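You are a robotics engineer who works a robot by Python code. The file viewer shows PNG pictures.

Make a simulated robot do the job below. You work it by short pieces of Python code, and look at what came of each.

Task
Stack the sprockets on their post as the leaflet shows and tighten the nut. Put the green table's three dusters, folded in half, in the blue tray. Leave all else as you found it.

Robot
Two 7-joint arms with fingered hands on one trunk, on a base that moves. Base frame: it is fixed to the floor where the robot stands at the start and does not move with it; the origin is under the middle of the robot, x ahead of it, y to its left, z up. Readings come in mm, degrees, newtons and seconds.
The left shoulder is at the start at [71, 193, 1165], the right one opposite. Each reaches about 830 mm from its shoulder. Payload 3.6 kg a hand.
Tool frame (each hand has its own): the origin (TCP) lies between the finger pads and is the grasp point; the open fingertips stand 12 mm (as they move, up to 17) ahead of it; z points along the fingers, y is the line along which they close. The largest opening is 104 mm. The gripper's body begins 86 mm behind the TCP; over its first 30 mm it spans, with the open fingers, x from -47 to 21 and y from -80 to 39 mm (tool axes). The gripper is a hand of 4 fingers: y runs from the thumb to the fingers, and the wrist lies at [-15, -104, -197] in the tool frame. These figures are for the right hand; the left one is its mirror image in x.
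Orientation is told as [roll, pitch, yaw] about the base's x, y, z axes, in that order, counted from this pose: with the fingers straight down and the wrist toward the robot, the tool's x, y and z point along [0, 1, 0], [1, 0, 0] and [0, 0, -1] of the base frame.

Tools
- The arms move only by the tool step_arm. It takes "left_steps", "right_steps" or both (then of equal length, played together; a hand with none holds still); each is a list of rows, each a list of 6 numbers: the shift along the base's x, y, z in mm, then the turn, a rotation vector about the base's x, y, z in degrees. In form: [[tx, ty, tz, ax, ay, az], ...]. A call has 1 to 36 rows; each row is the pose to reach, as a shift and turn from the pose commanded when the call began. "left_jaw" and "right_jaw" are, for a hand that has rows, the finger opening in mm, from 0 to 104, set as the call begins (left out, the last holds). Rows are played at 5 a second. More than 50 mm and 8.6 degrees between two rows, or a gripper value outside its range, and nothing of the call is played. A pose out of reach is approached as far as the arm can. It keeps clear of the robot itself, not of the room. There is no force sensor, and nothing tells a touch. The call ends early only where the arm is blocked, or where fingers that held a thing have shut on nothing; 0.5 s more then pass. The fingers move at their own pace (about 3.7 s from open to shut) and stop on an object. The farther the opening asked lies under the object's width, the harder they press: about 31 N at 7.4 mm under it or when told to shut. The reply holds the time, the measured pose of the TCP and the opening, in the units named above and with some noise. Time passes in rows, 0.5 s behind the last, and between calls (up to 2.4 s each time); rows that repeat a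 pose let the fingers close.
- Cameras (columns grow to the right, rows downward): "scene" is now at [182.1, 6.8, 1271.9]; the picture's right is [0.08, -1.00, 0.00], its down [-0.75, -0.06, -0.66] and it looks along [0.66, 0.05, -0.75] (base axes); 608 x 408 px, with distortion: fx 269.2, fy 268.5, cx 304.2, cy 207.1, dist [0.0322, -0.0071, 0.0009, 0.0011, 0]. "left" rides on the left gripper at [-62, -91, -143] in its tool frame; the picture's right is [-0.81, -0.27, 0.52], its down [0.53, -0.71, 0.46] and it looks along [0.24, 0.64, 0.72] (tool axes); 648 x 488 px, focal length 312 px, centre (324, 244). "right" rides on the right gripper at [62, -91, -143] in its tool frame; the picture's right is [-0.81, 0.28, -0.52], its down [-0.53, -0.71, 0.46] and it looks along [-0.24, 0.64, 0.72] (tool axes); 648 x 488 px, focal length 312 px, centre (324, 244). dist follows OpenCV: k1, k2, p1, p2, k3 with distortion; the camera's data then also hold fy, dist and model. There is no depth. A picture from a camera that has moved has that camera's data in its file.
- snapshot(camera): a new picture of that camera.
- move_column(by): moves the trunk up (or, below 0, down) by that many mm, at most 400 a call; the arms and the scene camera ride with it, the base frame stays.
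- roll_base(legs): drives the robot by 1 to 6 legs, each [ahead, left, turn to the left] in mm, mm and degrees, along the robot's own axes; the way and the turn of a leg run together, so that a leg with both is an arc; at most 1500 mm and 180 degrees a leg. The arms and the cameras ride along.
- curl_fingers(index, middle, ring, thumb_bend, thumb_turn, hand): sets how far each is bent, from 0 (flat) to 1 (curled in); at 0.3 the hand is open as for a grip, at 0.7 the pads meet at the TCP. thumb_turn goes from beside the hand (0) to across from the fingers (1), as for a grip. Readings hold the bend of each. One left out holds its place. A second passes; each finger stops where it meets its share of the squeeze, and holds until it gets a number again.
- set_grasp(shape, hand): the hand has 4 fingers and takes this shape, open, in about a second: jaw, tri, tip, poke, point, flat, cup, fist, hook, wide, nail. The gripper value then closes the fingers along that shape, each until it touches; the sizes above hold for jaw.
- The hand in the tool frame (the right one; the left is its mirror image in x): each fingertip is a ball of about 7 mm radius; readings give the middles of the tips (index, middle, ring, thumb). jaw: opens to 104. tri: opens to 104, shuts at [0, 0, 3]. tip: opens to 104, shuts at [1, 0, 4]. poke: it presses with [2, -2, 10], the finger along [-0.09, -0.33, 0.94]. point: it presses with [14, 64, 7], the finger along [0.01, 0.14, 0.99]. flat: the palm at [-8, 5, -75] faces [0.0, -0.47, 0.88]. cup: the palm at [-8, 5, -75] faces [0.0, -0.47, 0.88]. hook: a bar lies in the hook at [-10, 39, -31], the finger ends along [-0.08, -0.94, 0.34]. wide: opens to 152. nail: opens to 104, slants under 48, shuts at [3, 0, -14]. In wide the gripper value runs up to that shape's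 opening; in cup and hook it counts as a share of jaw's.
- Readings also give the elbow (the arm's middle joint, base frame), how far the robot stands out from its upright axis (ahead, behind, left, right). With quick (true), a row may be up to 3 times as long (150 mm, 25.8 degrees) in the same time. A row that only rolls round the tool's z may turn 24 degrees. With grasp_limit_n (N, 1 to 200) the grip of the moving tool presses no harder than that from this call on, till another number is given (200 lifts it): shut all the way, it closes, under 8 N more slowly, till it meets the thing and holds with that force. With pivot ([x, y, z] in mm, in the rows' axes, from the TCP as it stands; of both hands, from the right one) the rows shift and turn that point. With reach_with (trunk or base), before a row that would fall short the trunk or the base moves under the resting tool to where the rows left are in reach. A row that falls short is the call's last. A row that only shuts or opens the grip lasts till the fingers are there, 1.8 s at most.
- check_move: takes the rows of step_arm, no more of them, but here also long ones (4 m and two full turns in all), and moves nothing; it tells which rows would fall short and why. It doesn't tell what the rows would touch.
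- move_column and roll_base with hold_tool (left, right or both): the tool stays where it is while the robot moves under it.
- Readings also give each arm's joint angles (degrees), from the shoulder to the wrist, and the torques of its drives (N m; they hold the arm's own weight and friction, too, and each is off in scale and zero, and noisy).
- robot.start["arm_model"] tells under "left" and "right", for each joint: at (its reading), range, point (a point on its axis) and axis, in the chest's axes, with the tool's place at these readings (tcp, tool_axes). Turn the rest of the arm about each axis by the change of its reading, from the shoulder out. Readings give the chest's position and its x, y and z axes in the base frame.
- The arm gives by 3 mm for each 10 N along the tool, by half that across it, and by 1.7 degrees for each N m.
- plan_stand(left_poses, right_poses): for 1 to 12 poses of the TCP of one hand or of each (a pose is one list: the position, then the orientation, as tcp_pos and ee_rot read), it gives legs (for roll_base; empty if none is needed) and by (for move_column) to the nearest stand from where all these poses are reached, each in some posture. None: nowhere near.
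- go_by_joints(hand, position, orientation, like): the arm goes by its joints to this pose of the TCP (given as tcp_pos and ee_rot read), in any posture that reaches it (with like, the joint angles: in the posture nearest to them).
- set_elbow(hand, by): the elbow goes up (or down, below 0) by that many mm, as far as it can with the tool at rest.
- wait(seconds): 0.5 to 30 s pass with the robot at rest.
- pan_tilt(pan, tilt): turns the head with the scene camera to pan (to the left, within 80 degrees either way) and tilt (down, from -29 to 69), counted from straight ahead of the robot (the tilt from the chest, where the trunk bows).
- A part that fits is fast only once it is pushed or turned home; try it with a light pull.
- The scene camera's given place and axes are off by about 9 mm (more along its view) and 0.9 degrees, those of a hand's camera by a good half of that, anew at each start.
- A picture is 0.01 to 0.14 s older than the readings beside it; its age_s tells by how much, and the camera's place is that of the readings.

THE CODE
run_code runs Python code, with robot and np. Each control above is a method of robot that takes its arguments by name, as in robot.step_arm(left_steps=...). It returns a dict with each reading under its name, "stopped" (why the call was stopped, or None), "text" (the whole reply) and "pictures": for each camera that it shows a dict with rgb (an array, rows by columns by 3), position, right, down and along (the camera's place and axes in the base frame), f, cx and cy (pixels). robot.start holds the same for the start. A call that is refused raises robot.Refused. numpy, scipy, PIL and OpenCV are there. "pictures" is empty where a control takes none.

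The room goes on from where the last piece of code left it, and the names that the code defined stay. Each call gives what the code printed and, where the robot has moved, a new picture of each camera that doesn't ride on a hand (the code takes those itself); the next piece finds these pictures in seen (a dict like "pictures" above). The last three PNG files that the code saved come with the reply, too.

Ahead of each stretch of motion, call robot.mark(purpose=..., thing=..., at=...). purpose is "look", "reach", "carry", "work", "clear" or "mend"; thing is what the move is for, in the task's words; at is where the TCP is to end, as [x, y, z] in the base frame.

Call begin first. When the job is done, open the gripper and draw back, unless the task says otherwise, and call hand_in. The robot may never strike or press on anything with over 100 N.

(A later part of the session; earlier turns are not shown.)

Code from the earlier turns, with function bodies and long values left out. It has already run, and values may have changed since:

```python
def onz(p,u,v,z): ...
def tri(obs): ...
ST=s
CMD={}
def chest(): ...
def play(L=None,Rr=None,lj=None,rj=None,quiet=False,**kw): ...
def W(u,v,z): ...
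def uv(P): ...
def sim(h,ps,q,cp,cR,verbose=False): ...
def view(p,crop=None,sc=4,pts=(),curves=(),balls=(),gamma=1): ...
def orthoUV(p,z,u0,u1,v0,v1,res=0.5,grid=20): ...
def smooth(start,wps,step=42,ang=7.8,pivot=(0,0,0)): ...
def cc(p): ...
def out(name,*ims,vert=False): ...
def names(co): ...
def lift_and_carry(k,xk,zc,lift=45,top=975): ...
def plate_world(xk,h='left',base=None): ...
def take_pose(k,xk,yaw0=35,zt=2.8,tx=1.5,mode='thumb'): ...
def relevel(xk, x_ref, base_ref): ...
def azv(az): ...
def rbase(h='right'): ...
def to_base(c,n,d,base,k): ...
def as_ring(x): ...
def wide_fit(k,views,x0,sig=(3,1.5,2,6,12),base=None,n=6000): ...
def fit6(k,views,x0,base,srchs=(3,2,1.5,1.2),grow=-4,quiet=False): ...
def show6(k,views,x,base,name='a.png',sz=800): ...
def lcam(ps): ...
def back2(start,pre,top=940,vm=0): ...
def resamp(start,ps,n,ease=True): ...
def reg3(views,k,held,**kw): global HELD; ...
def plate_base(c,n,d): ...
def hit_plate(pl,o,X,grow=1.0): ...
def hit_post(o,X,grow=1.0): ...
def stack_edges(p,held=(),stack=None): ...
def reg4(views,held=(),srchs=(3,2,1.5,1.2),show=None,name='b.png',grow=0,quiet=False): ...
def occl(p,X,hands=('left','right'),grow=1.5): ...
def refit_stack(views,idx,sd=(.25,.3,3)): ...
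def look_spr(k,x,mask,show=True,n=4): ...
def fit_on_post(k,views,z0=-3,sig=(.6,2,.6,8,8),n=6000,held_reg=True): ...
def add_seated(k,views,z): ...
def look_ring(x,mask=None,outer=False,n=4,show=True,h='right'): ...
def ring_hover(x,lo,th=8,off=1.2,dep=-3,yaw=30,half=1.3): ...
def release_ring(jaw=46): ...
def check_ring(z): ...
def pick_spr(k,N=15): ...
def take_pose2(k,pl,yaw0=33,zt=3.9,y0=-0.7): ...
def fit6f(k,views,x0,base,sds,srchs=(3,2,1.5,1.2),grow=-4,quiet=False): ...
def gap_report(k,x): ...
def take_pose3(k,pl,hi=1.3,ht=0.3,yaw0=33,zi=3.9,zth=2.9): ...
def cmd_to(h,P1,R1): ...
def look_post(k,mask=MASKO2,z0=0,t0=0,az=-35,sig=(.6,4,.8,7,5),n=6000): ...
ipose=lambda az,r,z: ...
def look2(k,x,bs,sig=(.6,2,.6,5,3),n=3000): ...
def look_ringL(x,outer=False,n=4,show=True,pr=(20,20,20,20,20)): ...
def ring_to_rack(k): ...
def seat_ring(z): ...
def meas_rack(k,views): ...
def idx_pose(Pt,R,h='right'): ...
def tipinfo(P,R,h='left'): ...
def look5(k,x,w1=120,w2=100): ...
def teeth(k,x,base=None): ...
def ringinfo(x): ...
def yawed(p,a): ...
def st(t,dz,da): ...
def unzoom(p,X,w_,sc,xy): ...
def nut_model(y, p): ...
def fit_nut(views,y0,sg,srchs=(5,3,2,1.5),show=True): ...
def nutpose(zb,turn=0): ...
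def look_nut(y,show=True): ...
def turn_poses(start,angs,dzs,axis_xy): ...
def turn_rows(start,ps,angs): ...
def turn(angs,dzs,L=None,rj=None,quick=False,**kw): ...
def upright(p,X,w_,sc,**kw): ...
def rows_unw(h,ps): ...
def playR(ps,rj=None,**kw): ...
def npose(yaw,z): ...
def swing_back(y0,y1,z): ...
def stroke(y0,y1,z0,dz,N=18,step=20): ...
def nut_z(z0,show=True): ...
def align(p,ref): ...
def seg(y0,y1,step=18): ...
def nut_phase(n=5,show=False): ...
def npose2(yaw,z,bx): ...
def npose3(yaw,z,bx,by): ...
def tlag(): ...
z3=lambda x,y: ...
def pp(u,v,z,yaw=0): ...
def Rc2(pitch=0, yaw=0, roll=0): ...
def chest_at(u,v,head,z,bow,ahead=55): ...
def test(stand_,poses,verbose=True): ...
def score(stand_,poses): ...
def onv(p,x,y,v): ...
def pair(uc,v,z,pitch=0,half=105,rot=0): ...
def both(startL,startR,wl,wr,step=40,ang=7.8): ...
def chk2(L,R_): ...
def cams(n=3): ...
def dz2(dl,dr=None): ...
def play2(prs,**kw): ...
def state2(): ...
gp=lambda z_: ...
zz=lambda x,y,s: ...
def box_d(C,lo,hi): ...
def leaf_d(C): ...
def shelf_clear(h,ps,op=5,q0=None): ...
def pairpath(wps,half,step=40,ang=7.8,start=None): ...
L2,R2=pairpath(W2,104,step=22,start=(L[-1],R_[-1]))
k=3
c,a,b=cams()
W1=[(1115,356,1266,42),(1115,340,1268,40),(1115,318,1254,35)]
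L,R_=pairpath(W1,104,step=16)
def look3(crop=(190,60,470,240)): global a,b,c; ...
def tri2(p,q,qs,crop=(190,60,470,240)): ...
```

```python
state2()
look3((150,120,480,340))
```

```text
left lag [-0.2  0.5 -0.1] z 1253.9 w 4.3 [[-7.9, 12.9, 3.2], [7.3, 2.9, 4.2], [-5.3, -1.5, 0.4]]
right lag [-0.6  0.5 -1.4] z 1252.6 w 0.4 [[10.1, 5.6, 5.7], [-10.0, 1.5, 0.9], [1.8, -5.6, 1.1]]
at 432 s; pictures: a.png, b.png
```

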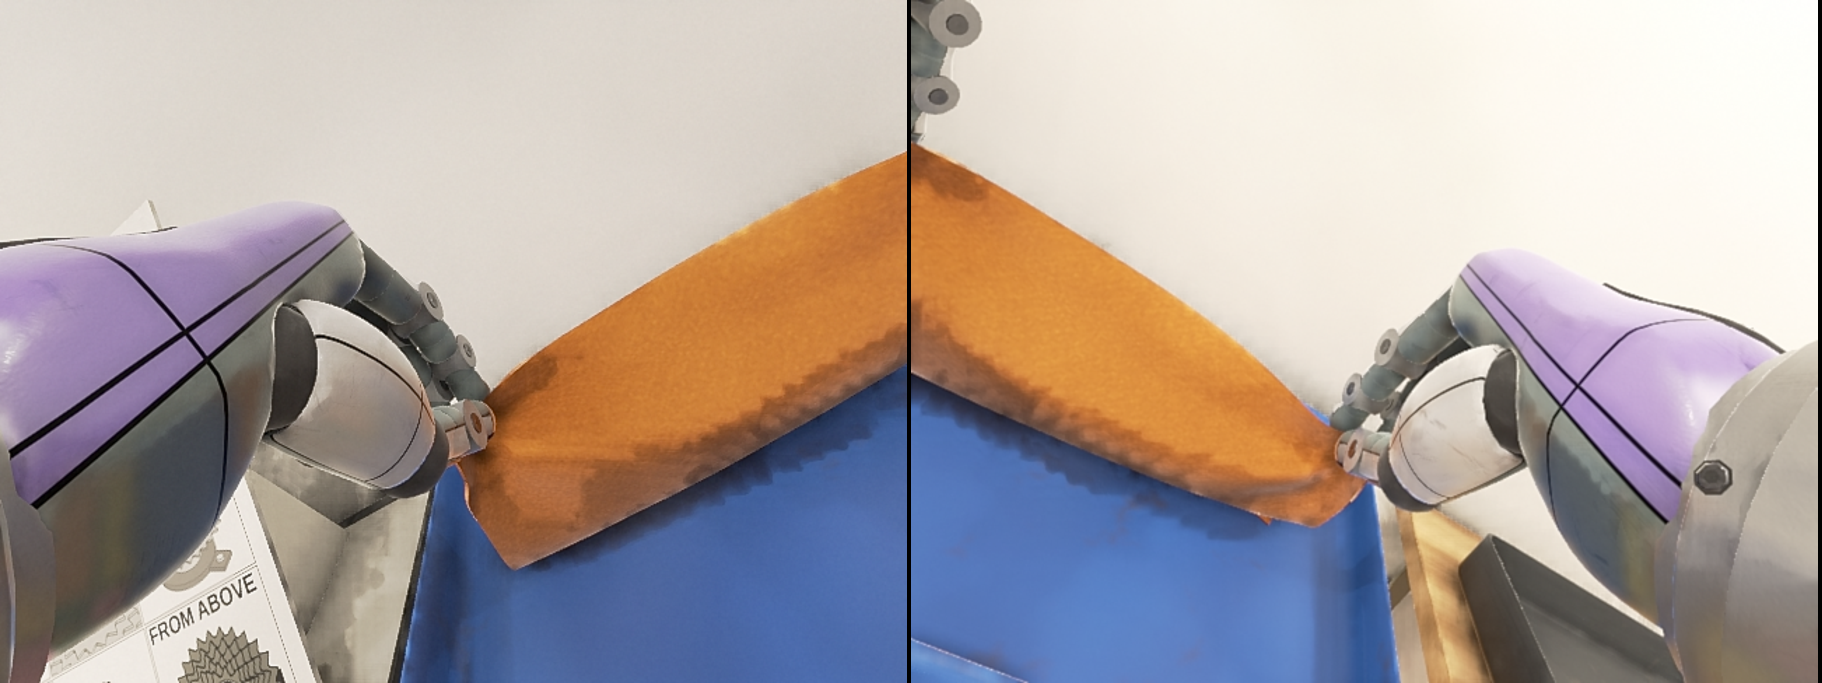

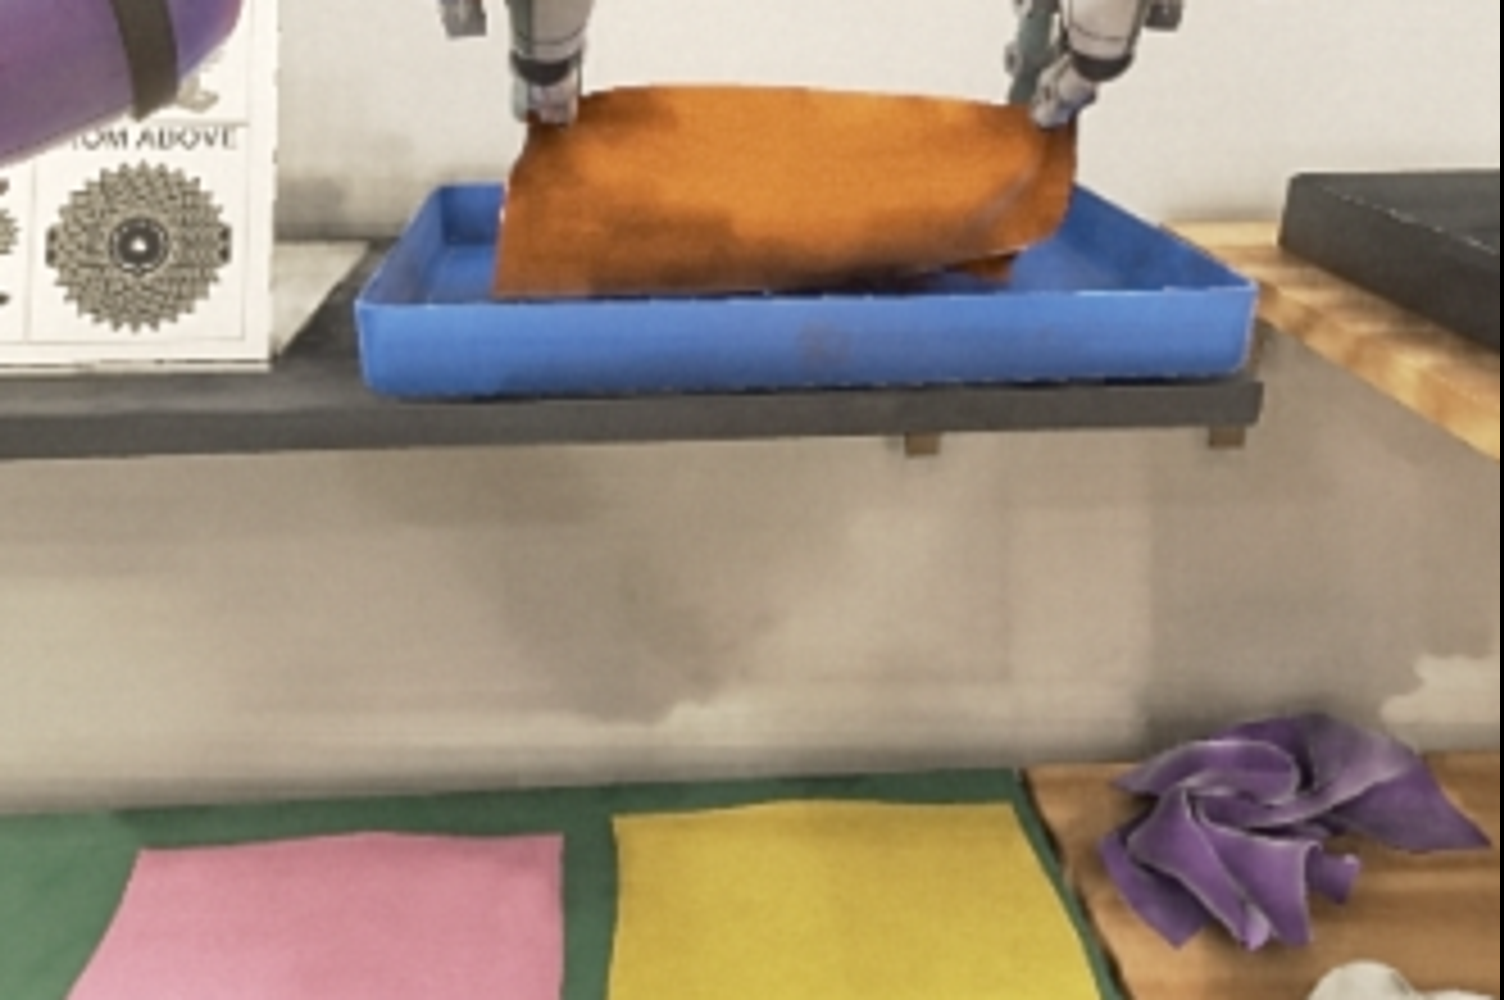

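```python
for wps in ([(1115,260,1305,33),(1115,180,1325,30),(1115,135,1290,27),(1115,150,1255,25),(1115,250,1255,22),(1115,340,1232,20),(1115,402,1190,18)],
            [(1115,260,1305,30),(1115,180,1320,24),(1115,140,1285,18),(1115,160,1255,14),(1115,250,1255,12),(1115,340,1232,12),(1115,402,1190,14)]):
    L,R_=pairpath(wps,104,step=35);print(len(L));chk2(L,R_)
    shelf_clear('left',L);shelf_clear('right',R_)
for v_,z_ in [(140,1285),(160,1255),(250,1255),(340,1232),(402,1190),(410,1180)]:
    res=[]
    for p_ in (0,6,12,18,24,30):
        pr=pair(1115,v_,z_,p_,104);e=[]
        for h,ps in zip(('left','right'),pr):
            q,worst,mm,qs,el=sim(h,smooth(CMD[h],[ps],30,7),ST[h+'_joint angles'],*chest());e.append('%.0f/%.0f'%(worst,mm))
        res.append('p%d '%p_+','.join(e))
    print(v_,z_,res)
```

```text
16
left hand would fall short: row 16 (row 16: the arm is stretched; short by 7.0 mm and 0.0 degrees; no clear posture reaches the last pose from here; it does with the base 100.0 mm ahead and 0.0 to the left; it does with the tool turned by [30.0, -4.0, 0.0] degrees about the base axes; with reach_with the robot looks for a place from which the rows are in reach)
left worst 3.3 margin 6 q [136. -11. -83.   8.  69. -55.  23.] | shelf 16 rim 23 leaflet 53 next shelf 247
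right worst 0.1 margin 15 q [ 135.   18.  -86.   37. -107.   56. -157.] | shelf 16 rim 23 leaflet 223 next shelf 76
15
left hand would fall short: row 14, 15 (row 14: the arm is stretched; short by 8.0 mm and 0.0 degrees; no clear posture reaches the last pose from here; it does with the base 100.0 mm ahead and 0.0 to the left; it does with the tool turned by [30.0, -4.0, 0.0] degrees about the base axes; with reach_with the robot looks for a place from which the rows are in reach)
left worst 22.1 margin 6 q [136. -10. -93.   8.  82. -58.  22.] | shelf 17 rim 21 leaflet 51 next shelf 250
right worst 0.1 margin 3 q [ 136.   10.  -84.   19. -102.   59. -169.] | shelf 17 rim 21 leaflet 222 next shelf 76
140 1285 ['p0 0/14,0/15', 'p6 0/17,0/15', 'p12 0/18,0/16', 'p18 0/18,0/16', 'p24 0/18,0/17', 'p30 0/18,0/18']
160 1255 ['p0 0/18,0/19', 'p6 0/20,0/19', 'p12 0/21,0/19', 'p18 0/21,0/20', 'p24 0/21,0/21', 'p30 0/22,0/22']
250 1255 ['p0 0/23,0/22', 'p6 0/24,0/22', 'p12 0/24,0/23', 'p18 0/24,0/24', 'p24 0/25,0/25', 'p30 0/25,0/26']
340 1232 ['p0 24/7,12/1', 'p6 6/3,0/11', 'p12 0/26,0/20', 'p18 0/29,0/27', 'p24 0/29,0/30', 'p30 0/30,0/31']
402 1190 ['p0 66/20,51/1', 'p6 50/1,27/6', 'p12 28/20,3/1', 'p18 3/13,0/15', 'p24 0/26,0/26', 'p30 0/31,0/32']
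410 1180 ['p0 72/18,55/1', 'p6 55/1,33/3', 'p12 30/21,15/1', 'p18 12/1,0/12', 'p24 0/24,0/24', 'p30 0/30,0/32']
at 432 s; pictures: scene
```

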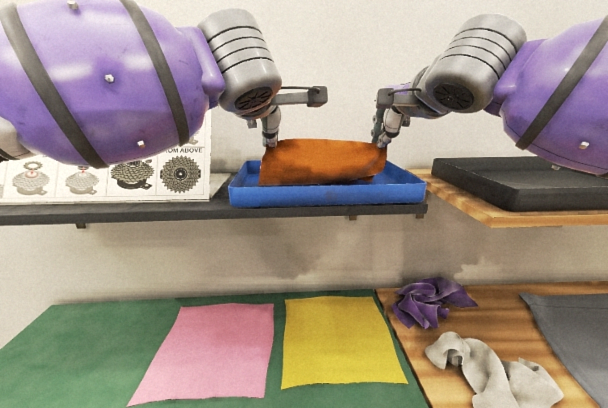

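```python
robot.mark(purpose="mend",thing="orange duster",at=W(1115,300,1250).tolist())
L,R_=pairpath([(1115,262,1300,28),(1115,185,1318,16),(1115,150,1285,8),(1115,175,1252,5),(1115,240,1252,7),(1115,300,1248,10)],104,step=35);print(len(L))
if chk2(L,R_):
    shelf_clear('left',L);shelf_clear('right',R_)
    play(L=L,Rr=R_,quiet=True,grasp_limit_n=20);state2();look3((150,90,480,310))
```

```text
11
every row is in reach
left worst 0.1 margin 16 q [144.   9. -83.  51.  71. -79.  43.] | shelf 75 rim 46 leaflet 54 next shelf 279
right worst 0.0 margin 15 q [ 144.   30.  -86.   61. -103.   76. -148.] | shelf 75 rim 46 leaflet 253 next shelf 102
left lag [ 0.4  1.3 -0.2] z 1247.8 w 3.9 [[-8.6, 12.6, 2.4], [7.3, 2.9, 4.2], [-5.3, -1.5, 0.4]]
right lag [ 0.6  1.2 -1.6] z 1246.4 w 0.4 [[10.1, 5.6, 5.7], [-10.0, 1.5, 0.9], [1.8, -5.6, 1.1]]
at 435 s; pictures: scene, a.png, b.png
```

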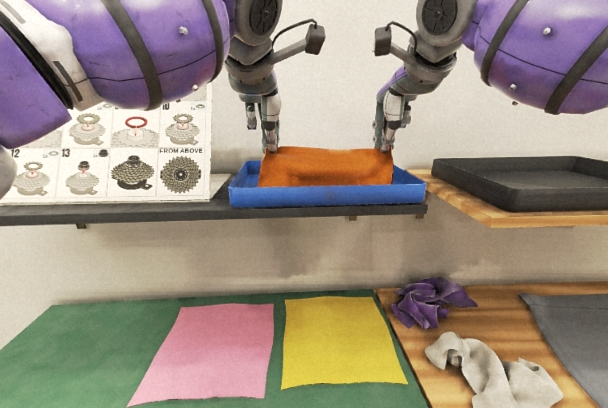

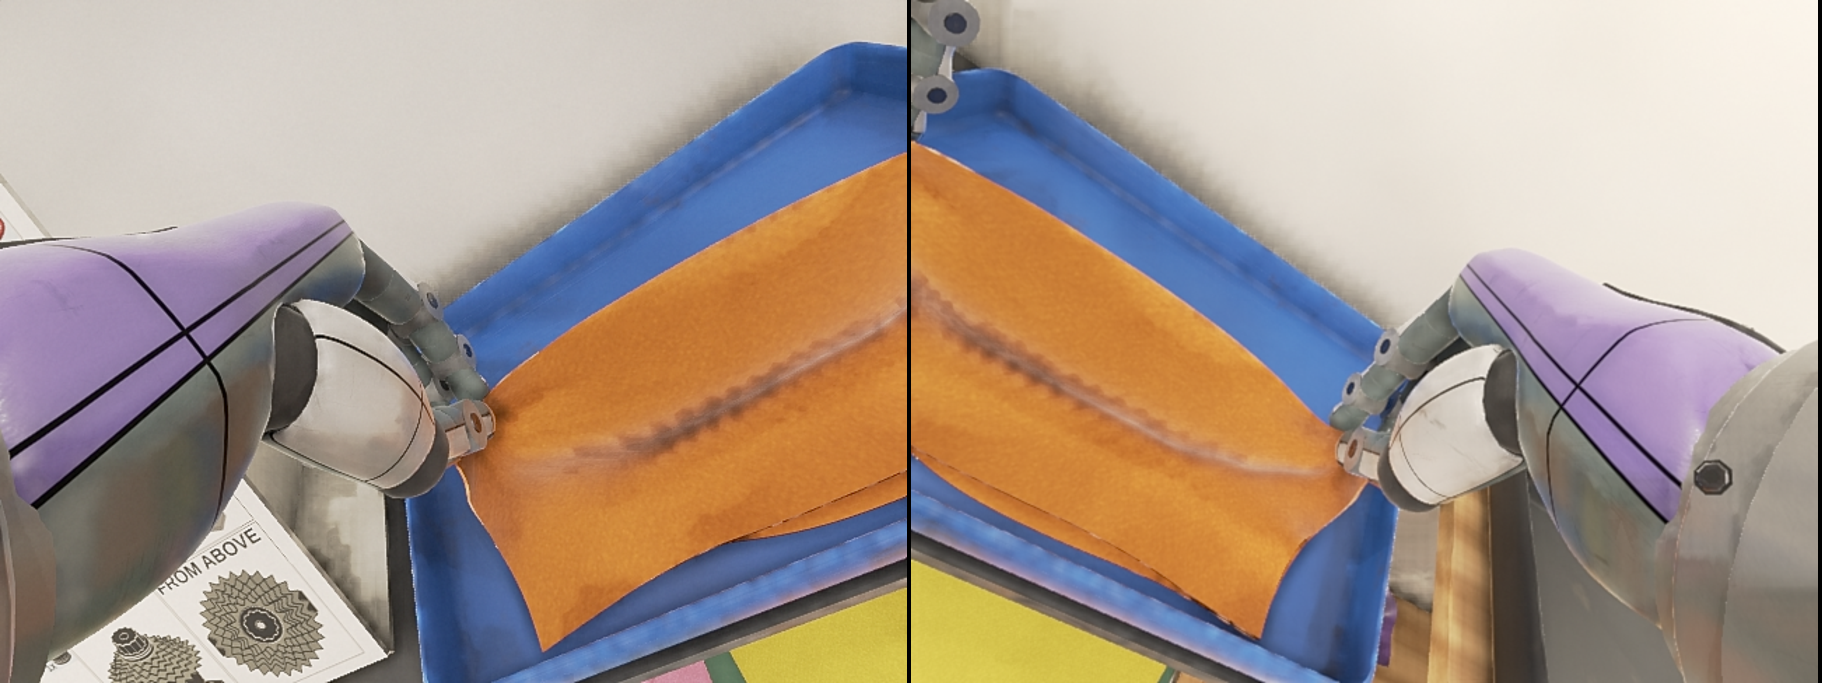

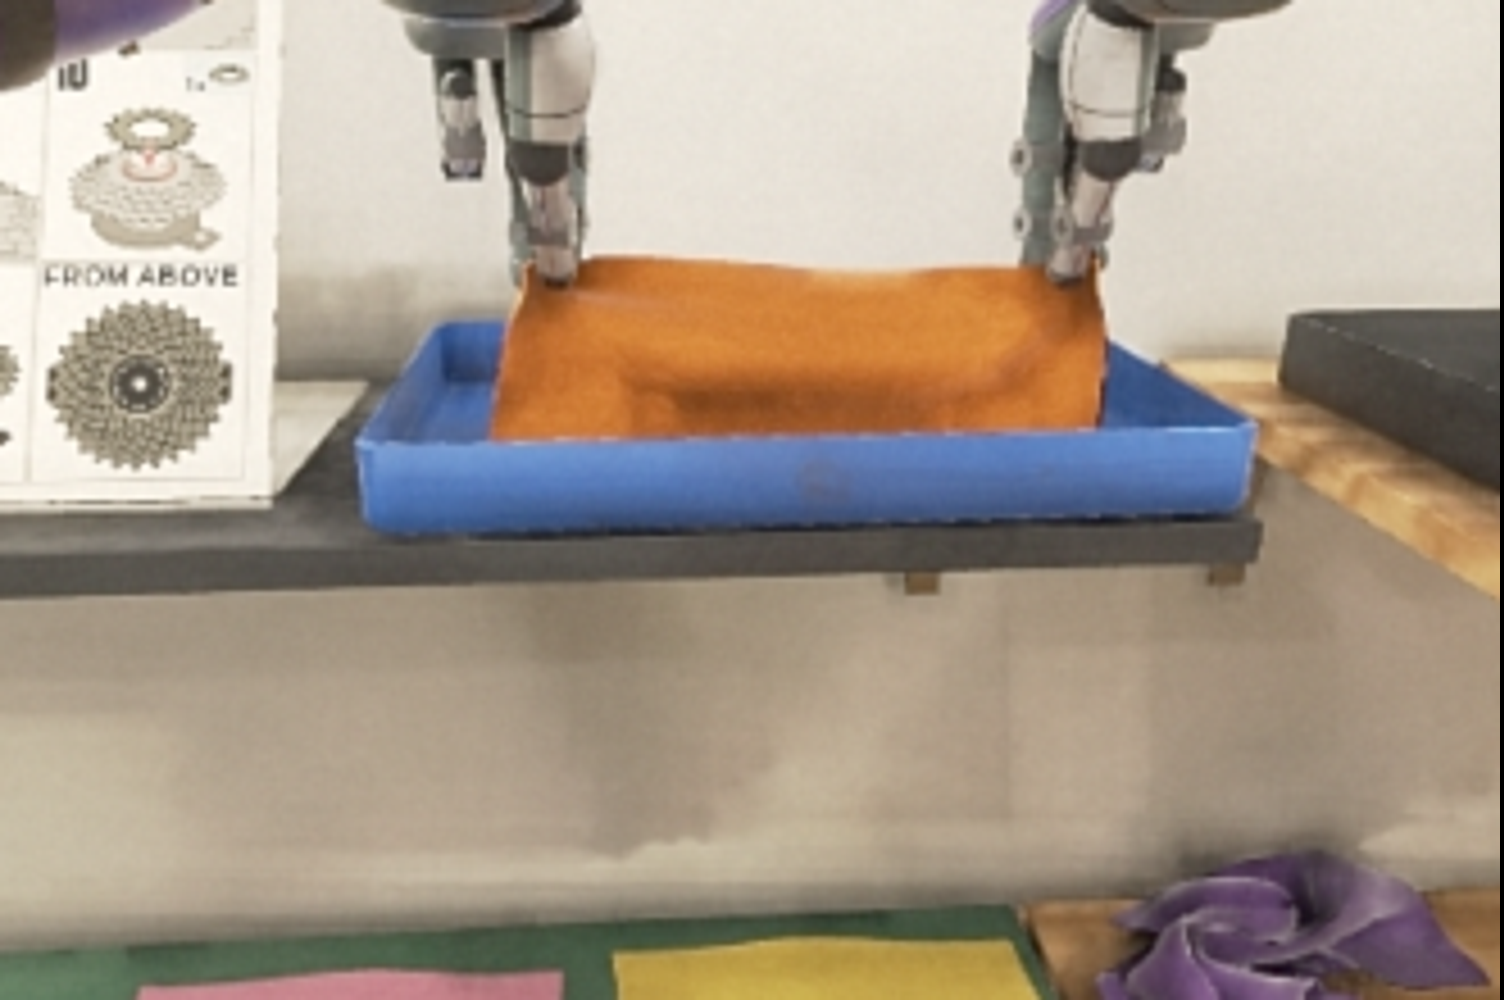

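```python
out('a.png',orthoUV(cc(c),1165,940,1290,215,470,0.4,20),orthoUV(cc(a),1165,940,1290,215,470,0.4,20))
out('b.png',view(c,(300,280,648,488),2.6,gamma=.8),view(a,(0,280,348,488),2.6,gamma=.8))
print(uv(onz(cc(c),*zz(544,651,1.4),1165)).round(0),uv(onz(cc(a),*zz(1261-911,638,1.4),1165)).round(0))
```

```text
[ 987.  245. 1165.] [1234.  245. 1165.]
at 435 s; pictures: a.png, b.png
```

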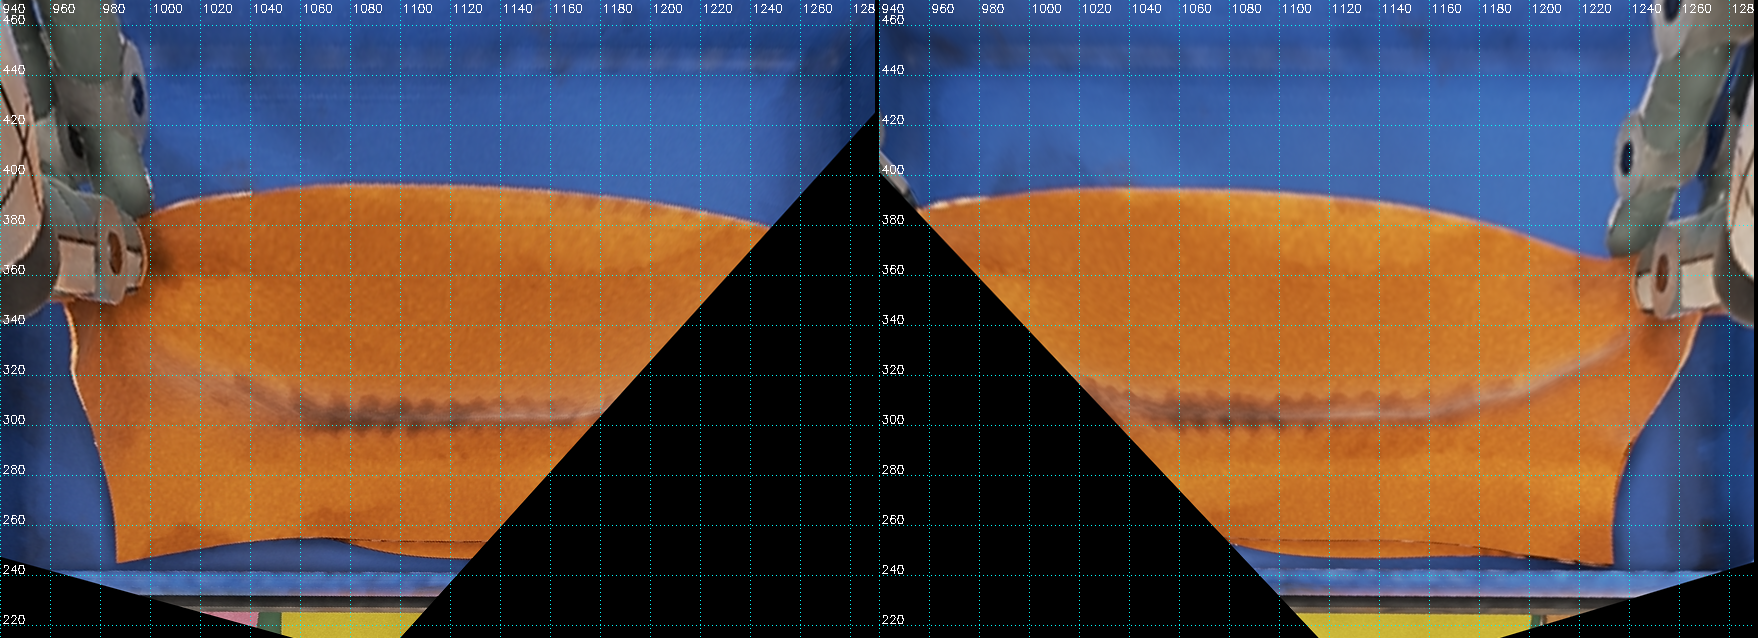

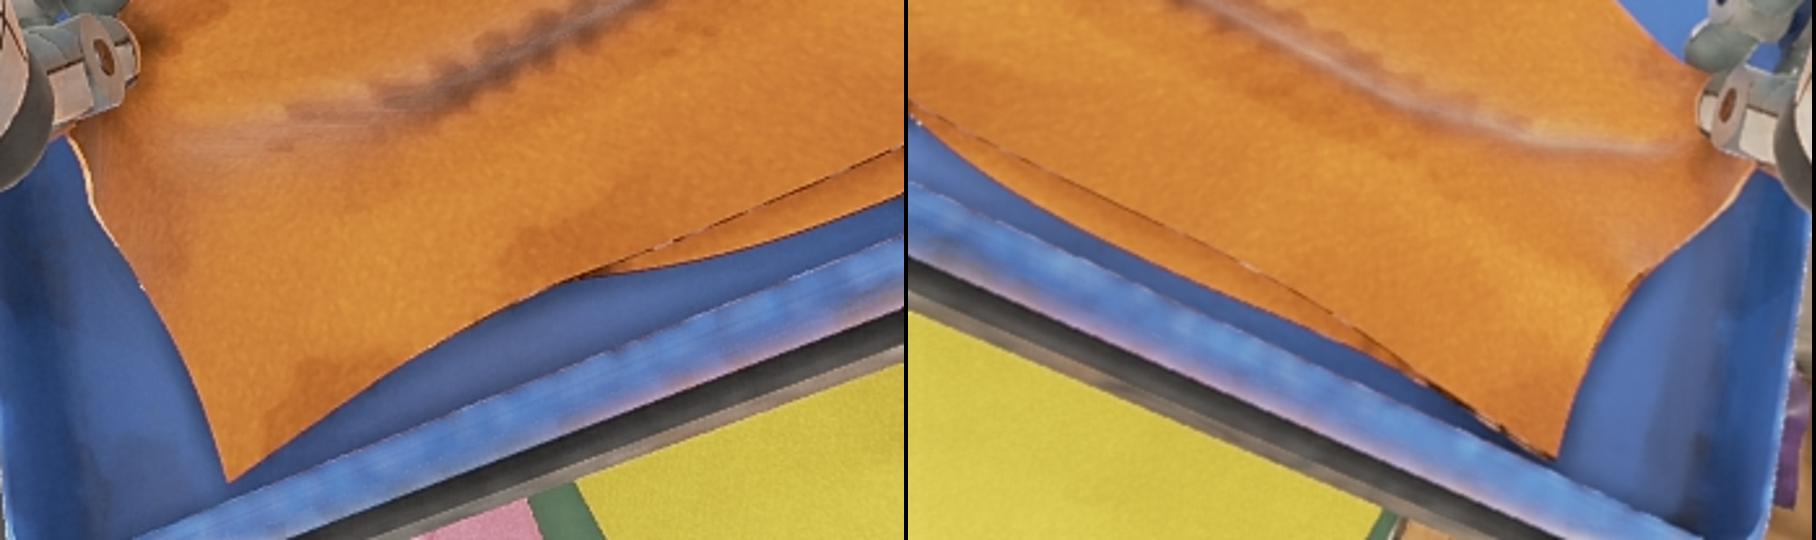

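```python
robot.mark(purpose="carry",thing="orange duster",at=W(1115,372,1226).tolist())
L,R_=pairpath([(1115,340,1242,13),(1115,372,1226,19)],104,step=25);print(len(L))
if chk2(L,R_):
    play(L=L,Rr=R_,quiet=True,grasp_limit_n=20);state2();look3((150,90,480,310))
```

```text
4
every row is in reach
left lag [ 0.4  1.4 -0.6] z 1225.4 w 3.9 [[-8.6, 12.6, 2.4], [7.3, 2.9, 4.2], [-5.3, -1.5, 0.4]]
right lag [-0.4  1.3 -1.6] z 1224.4 w 0.4 [[10.1, 5.6, 5.7], [-10.0, 1.5, 0.9], [1.8, -5.6, 1.1]]
at 436 s; pictures: scene, a.png, b.png
```

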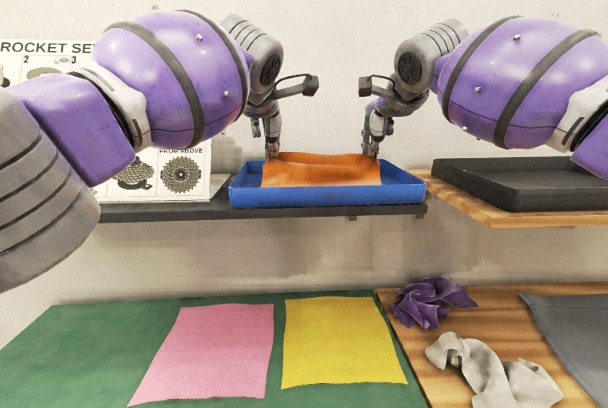

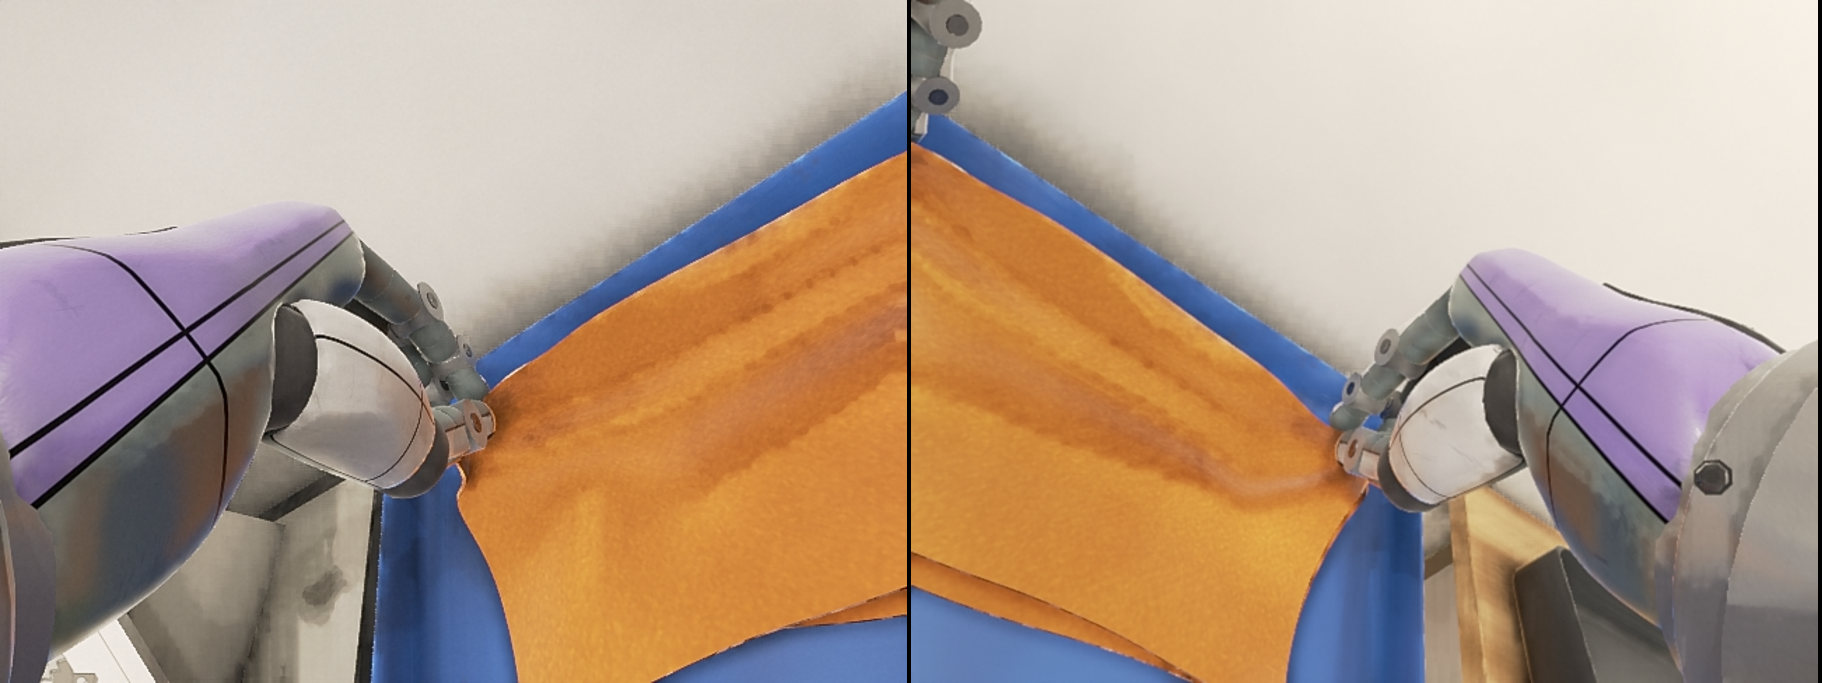

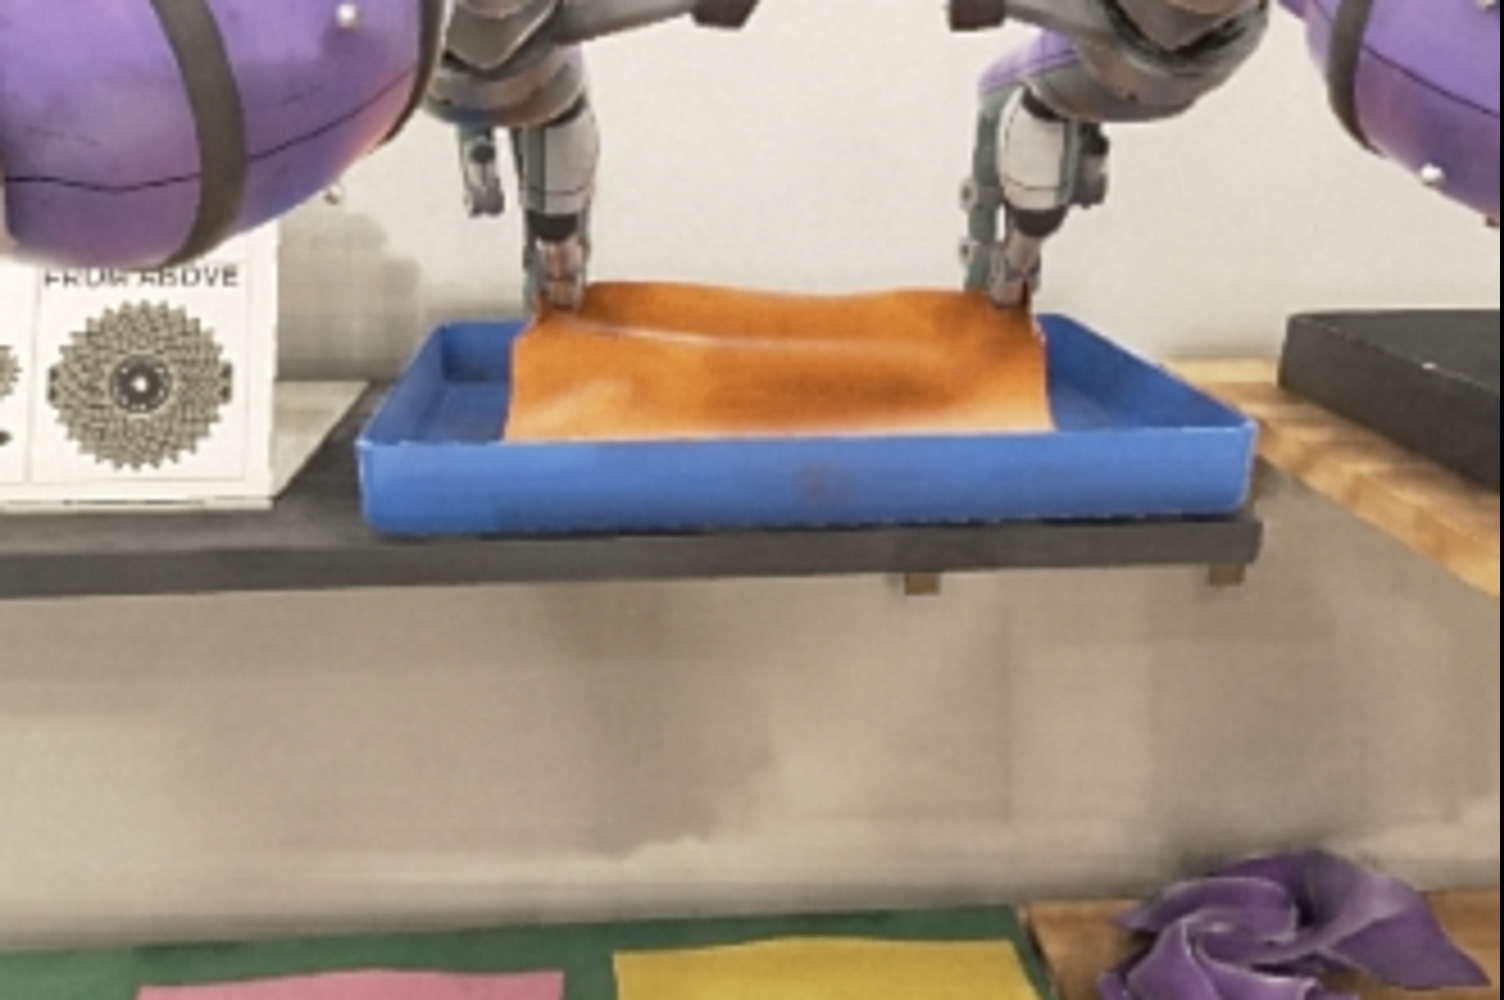

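```python
out('a.png',orthoUV(cc(c),1165,940,1290,215,470,0.4,20),orthoUV(cc(a),1165,940,1290,215,470,0.4,20))
out('b.png',view(c,(280,240,648,488),4,gamma=1.3))
out('c.png',view(b,(250,135,340,200),14,gamma=1.0))
```

```text
at 436 s; pictures: a.png, b.png, c.png
```

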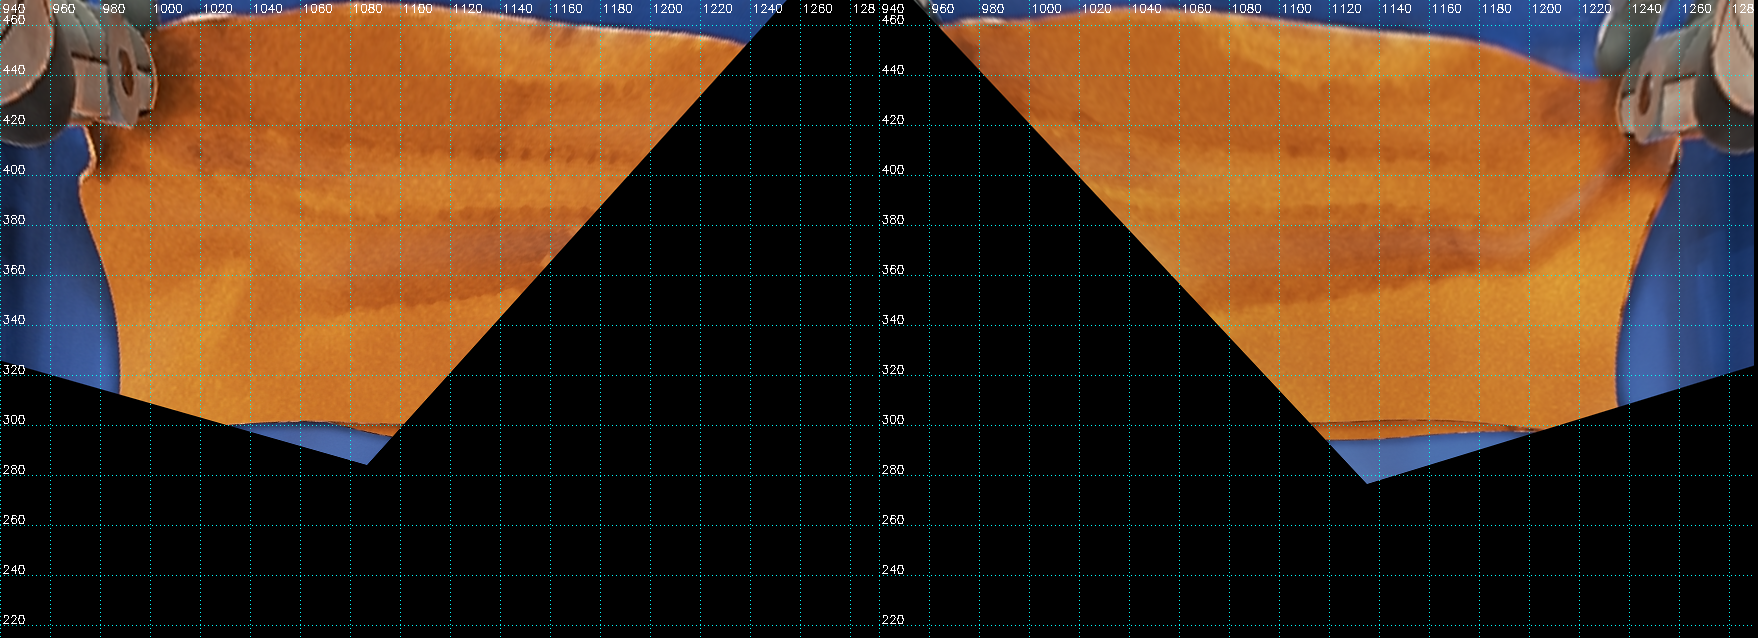

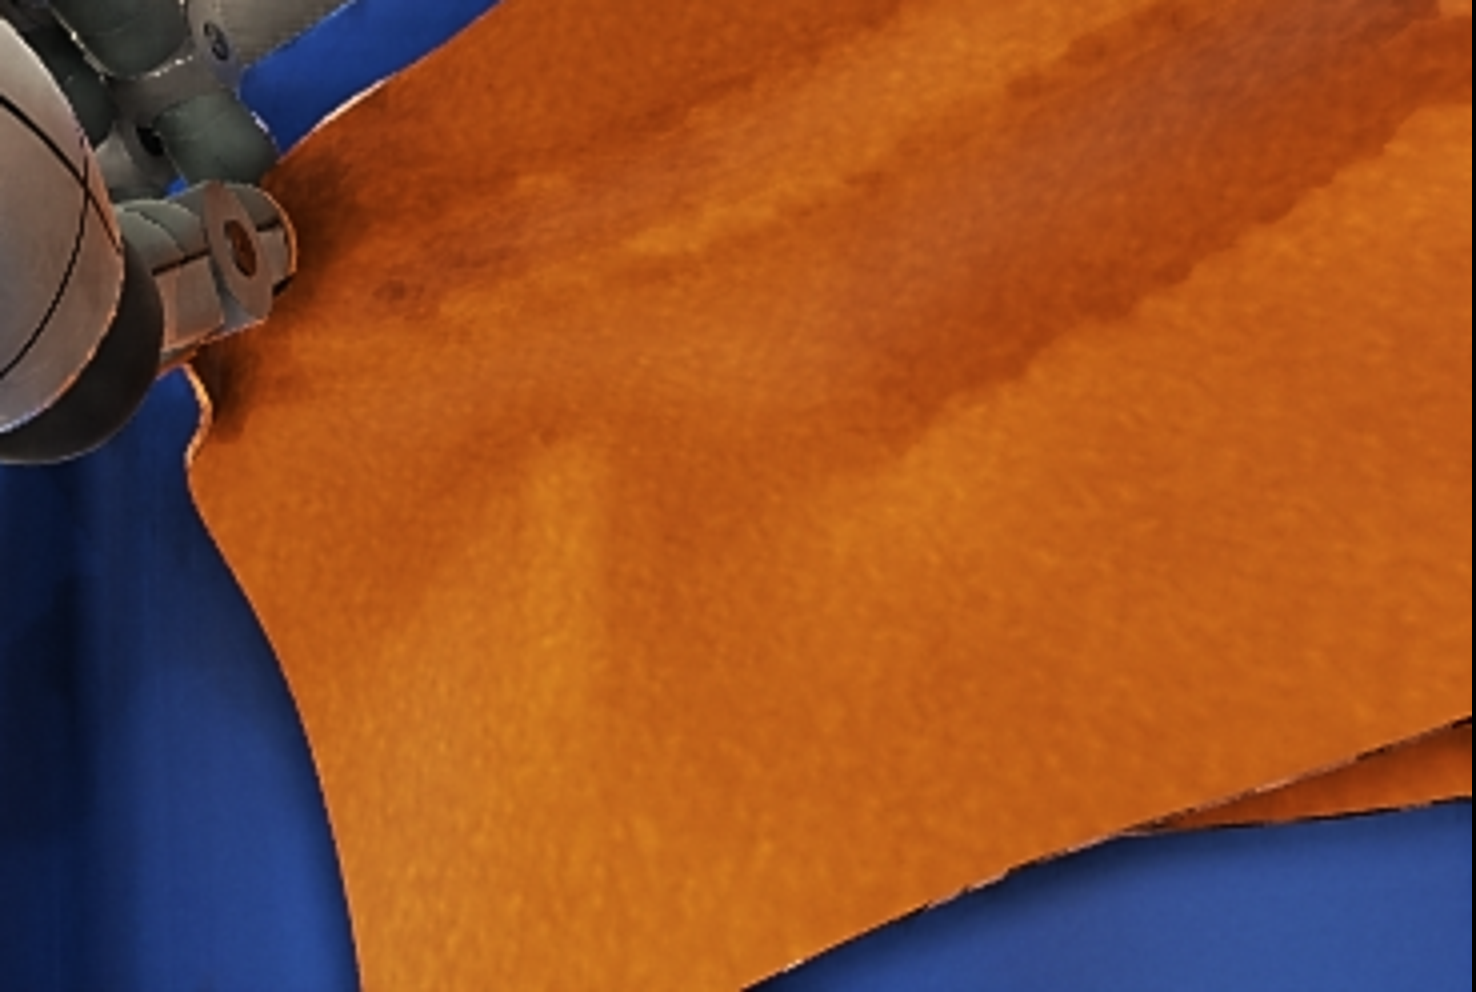

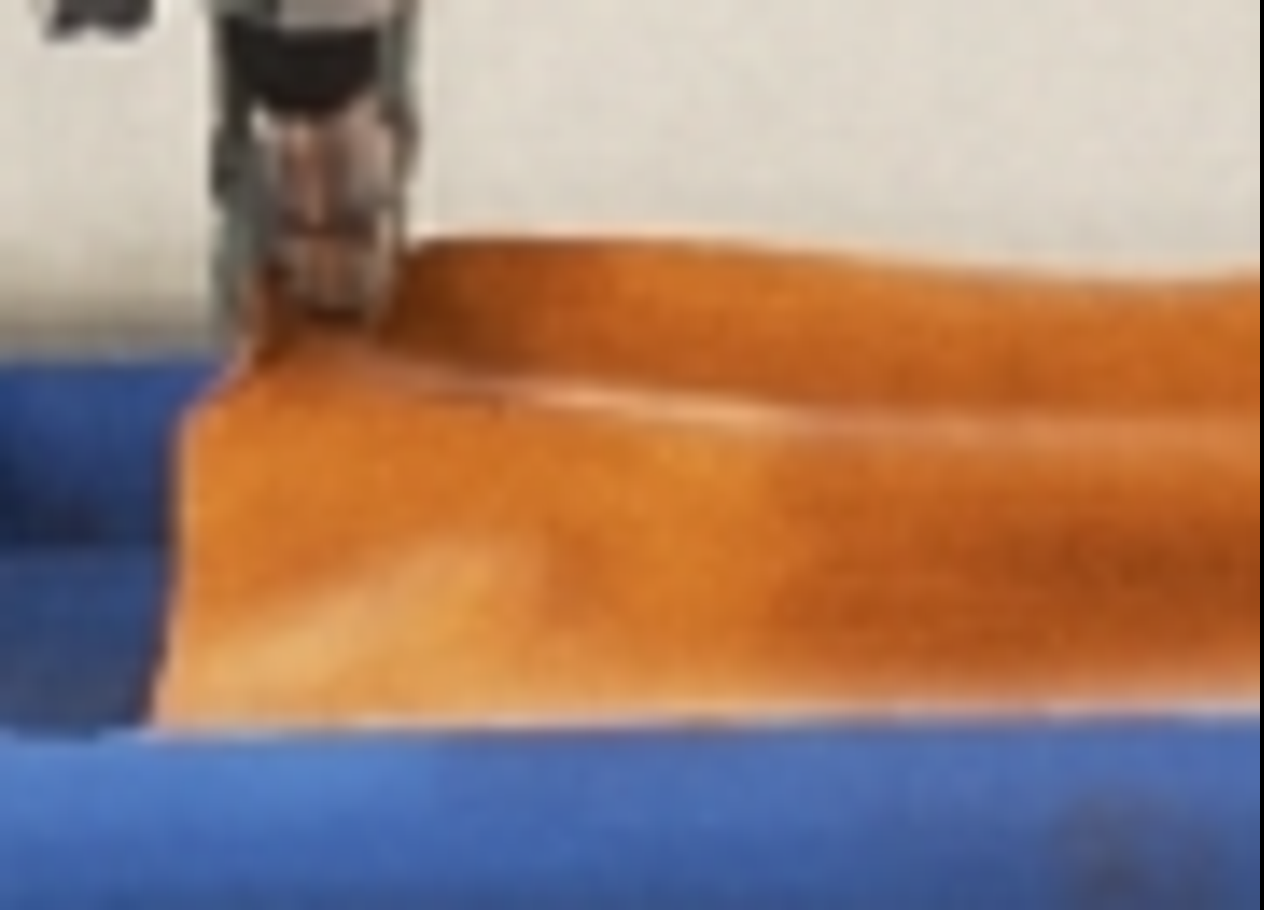

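```python
robot.mark(purpose="mend",thing="orange duster",at=W(1115,125,1305).tolist())
L,R_=pairpath([(1115,345,1290,18),(1115,285,1335,14),(1115,190,1338,8),(1115,125,1305,3)],104,step=35);print(len(L))
if chk2(L,R_):
    shelf_clear('left',L);shelf_clear('right',R_)
    play(L=L,Rr=R_,quiet=True,grasp_limit_n=20);state2();look3((150,90,480,310))
```

```text
10
every row is in reach
left worst 0.1 margin 12 q [ 153.   20.  -74.   82.   83. -103.   61.] | shelf 82 rim 71 leaflet 54 next shelf 273
right worst 0.0 margin 13 q [ 156.   43.  -79.   90.  -92.   99. -133.] | shelf 82 rim 66 leaflet 234 next shelf 105
left lag [-0.   1.1 -0.7] z 1304.3 w 3.9 [[-8.6, 12.6, 2.4], [7.3, 2.9, 4.2], [-5.3, -1.5, 0.4]]
right lag [ 0.3  1.2 -1.9] z 1303.1 w 0.4 [[10.1, 5.6, 5.7], [-10.0, 1.5, 0.9], [1.6, -3.4, 1.6]]
at 439 s; pictures: scene, a.png, b.png
```

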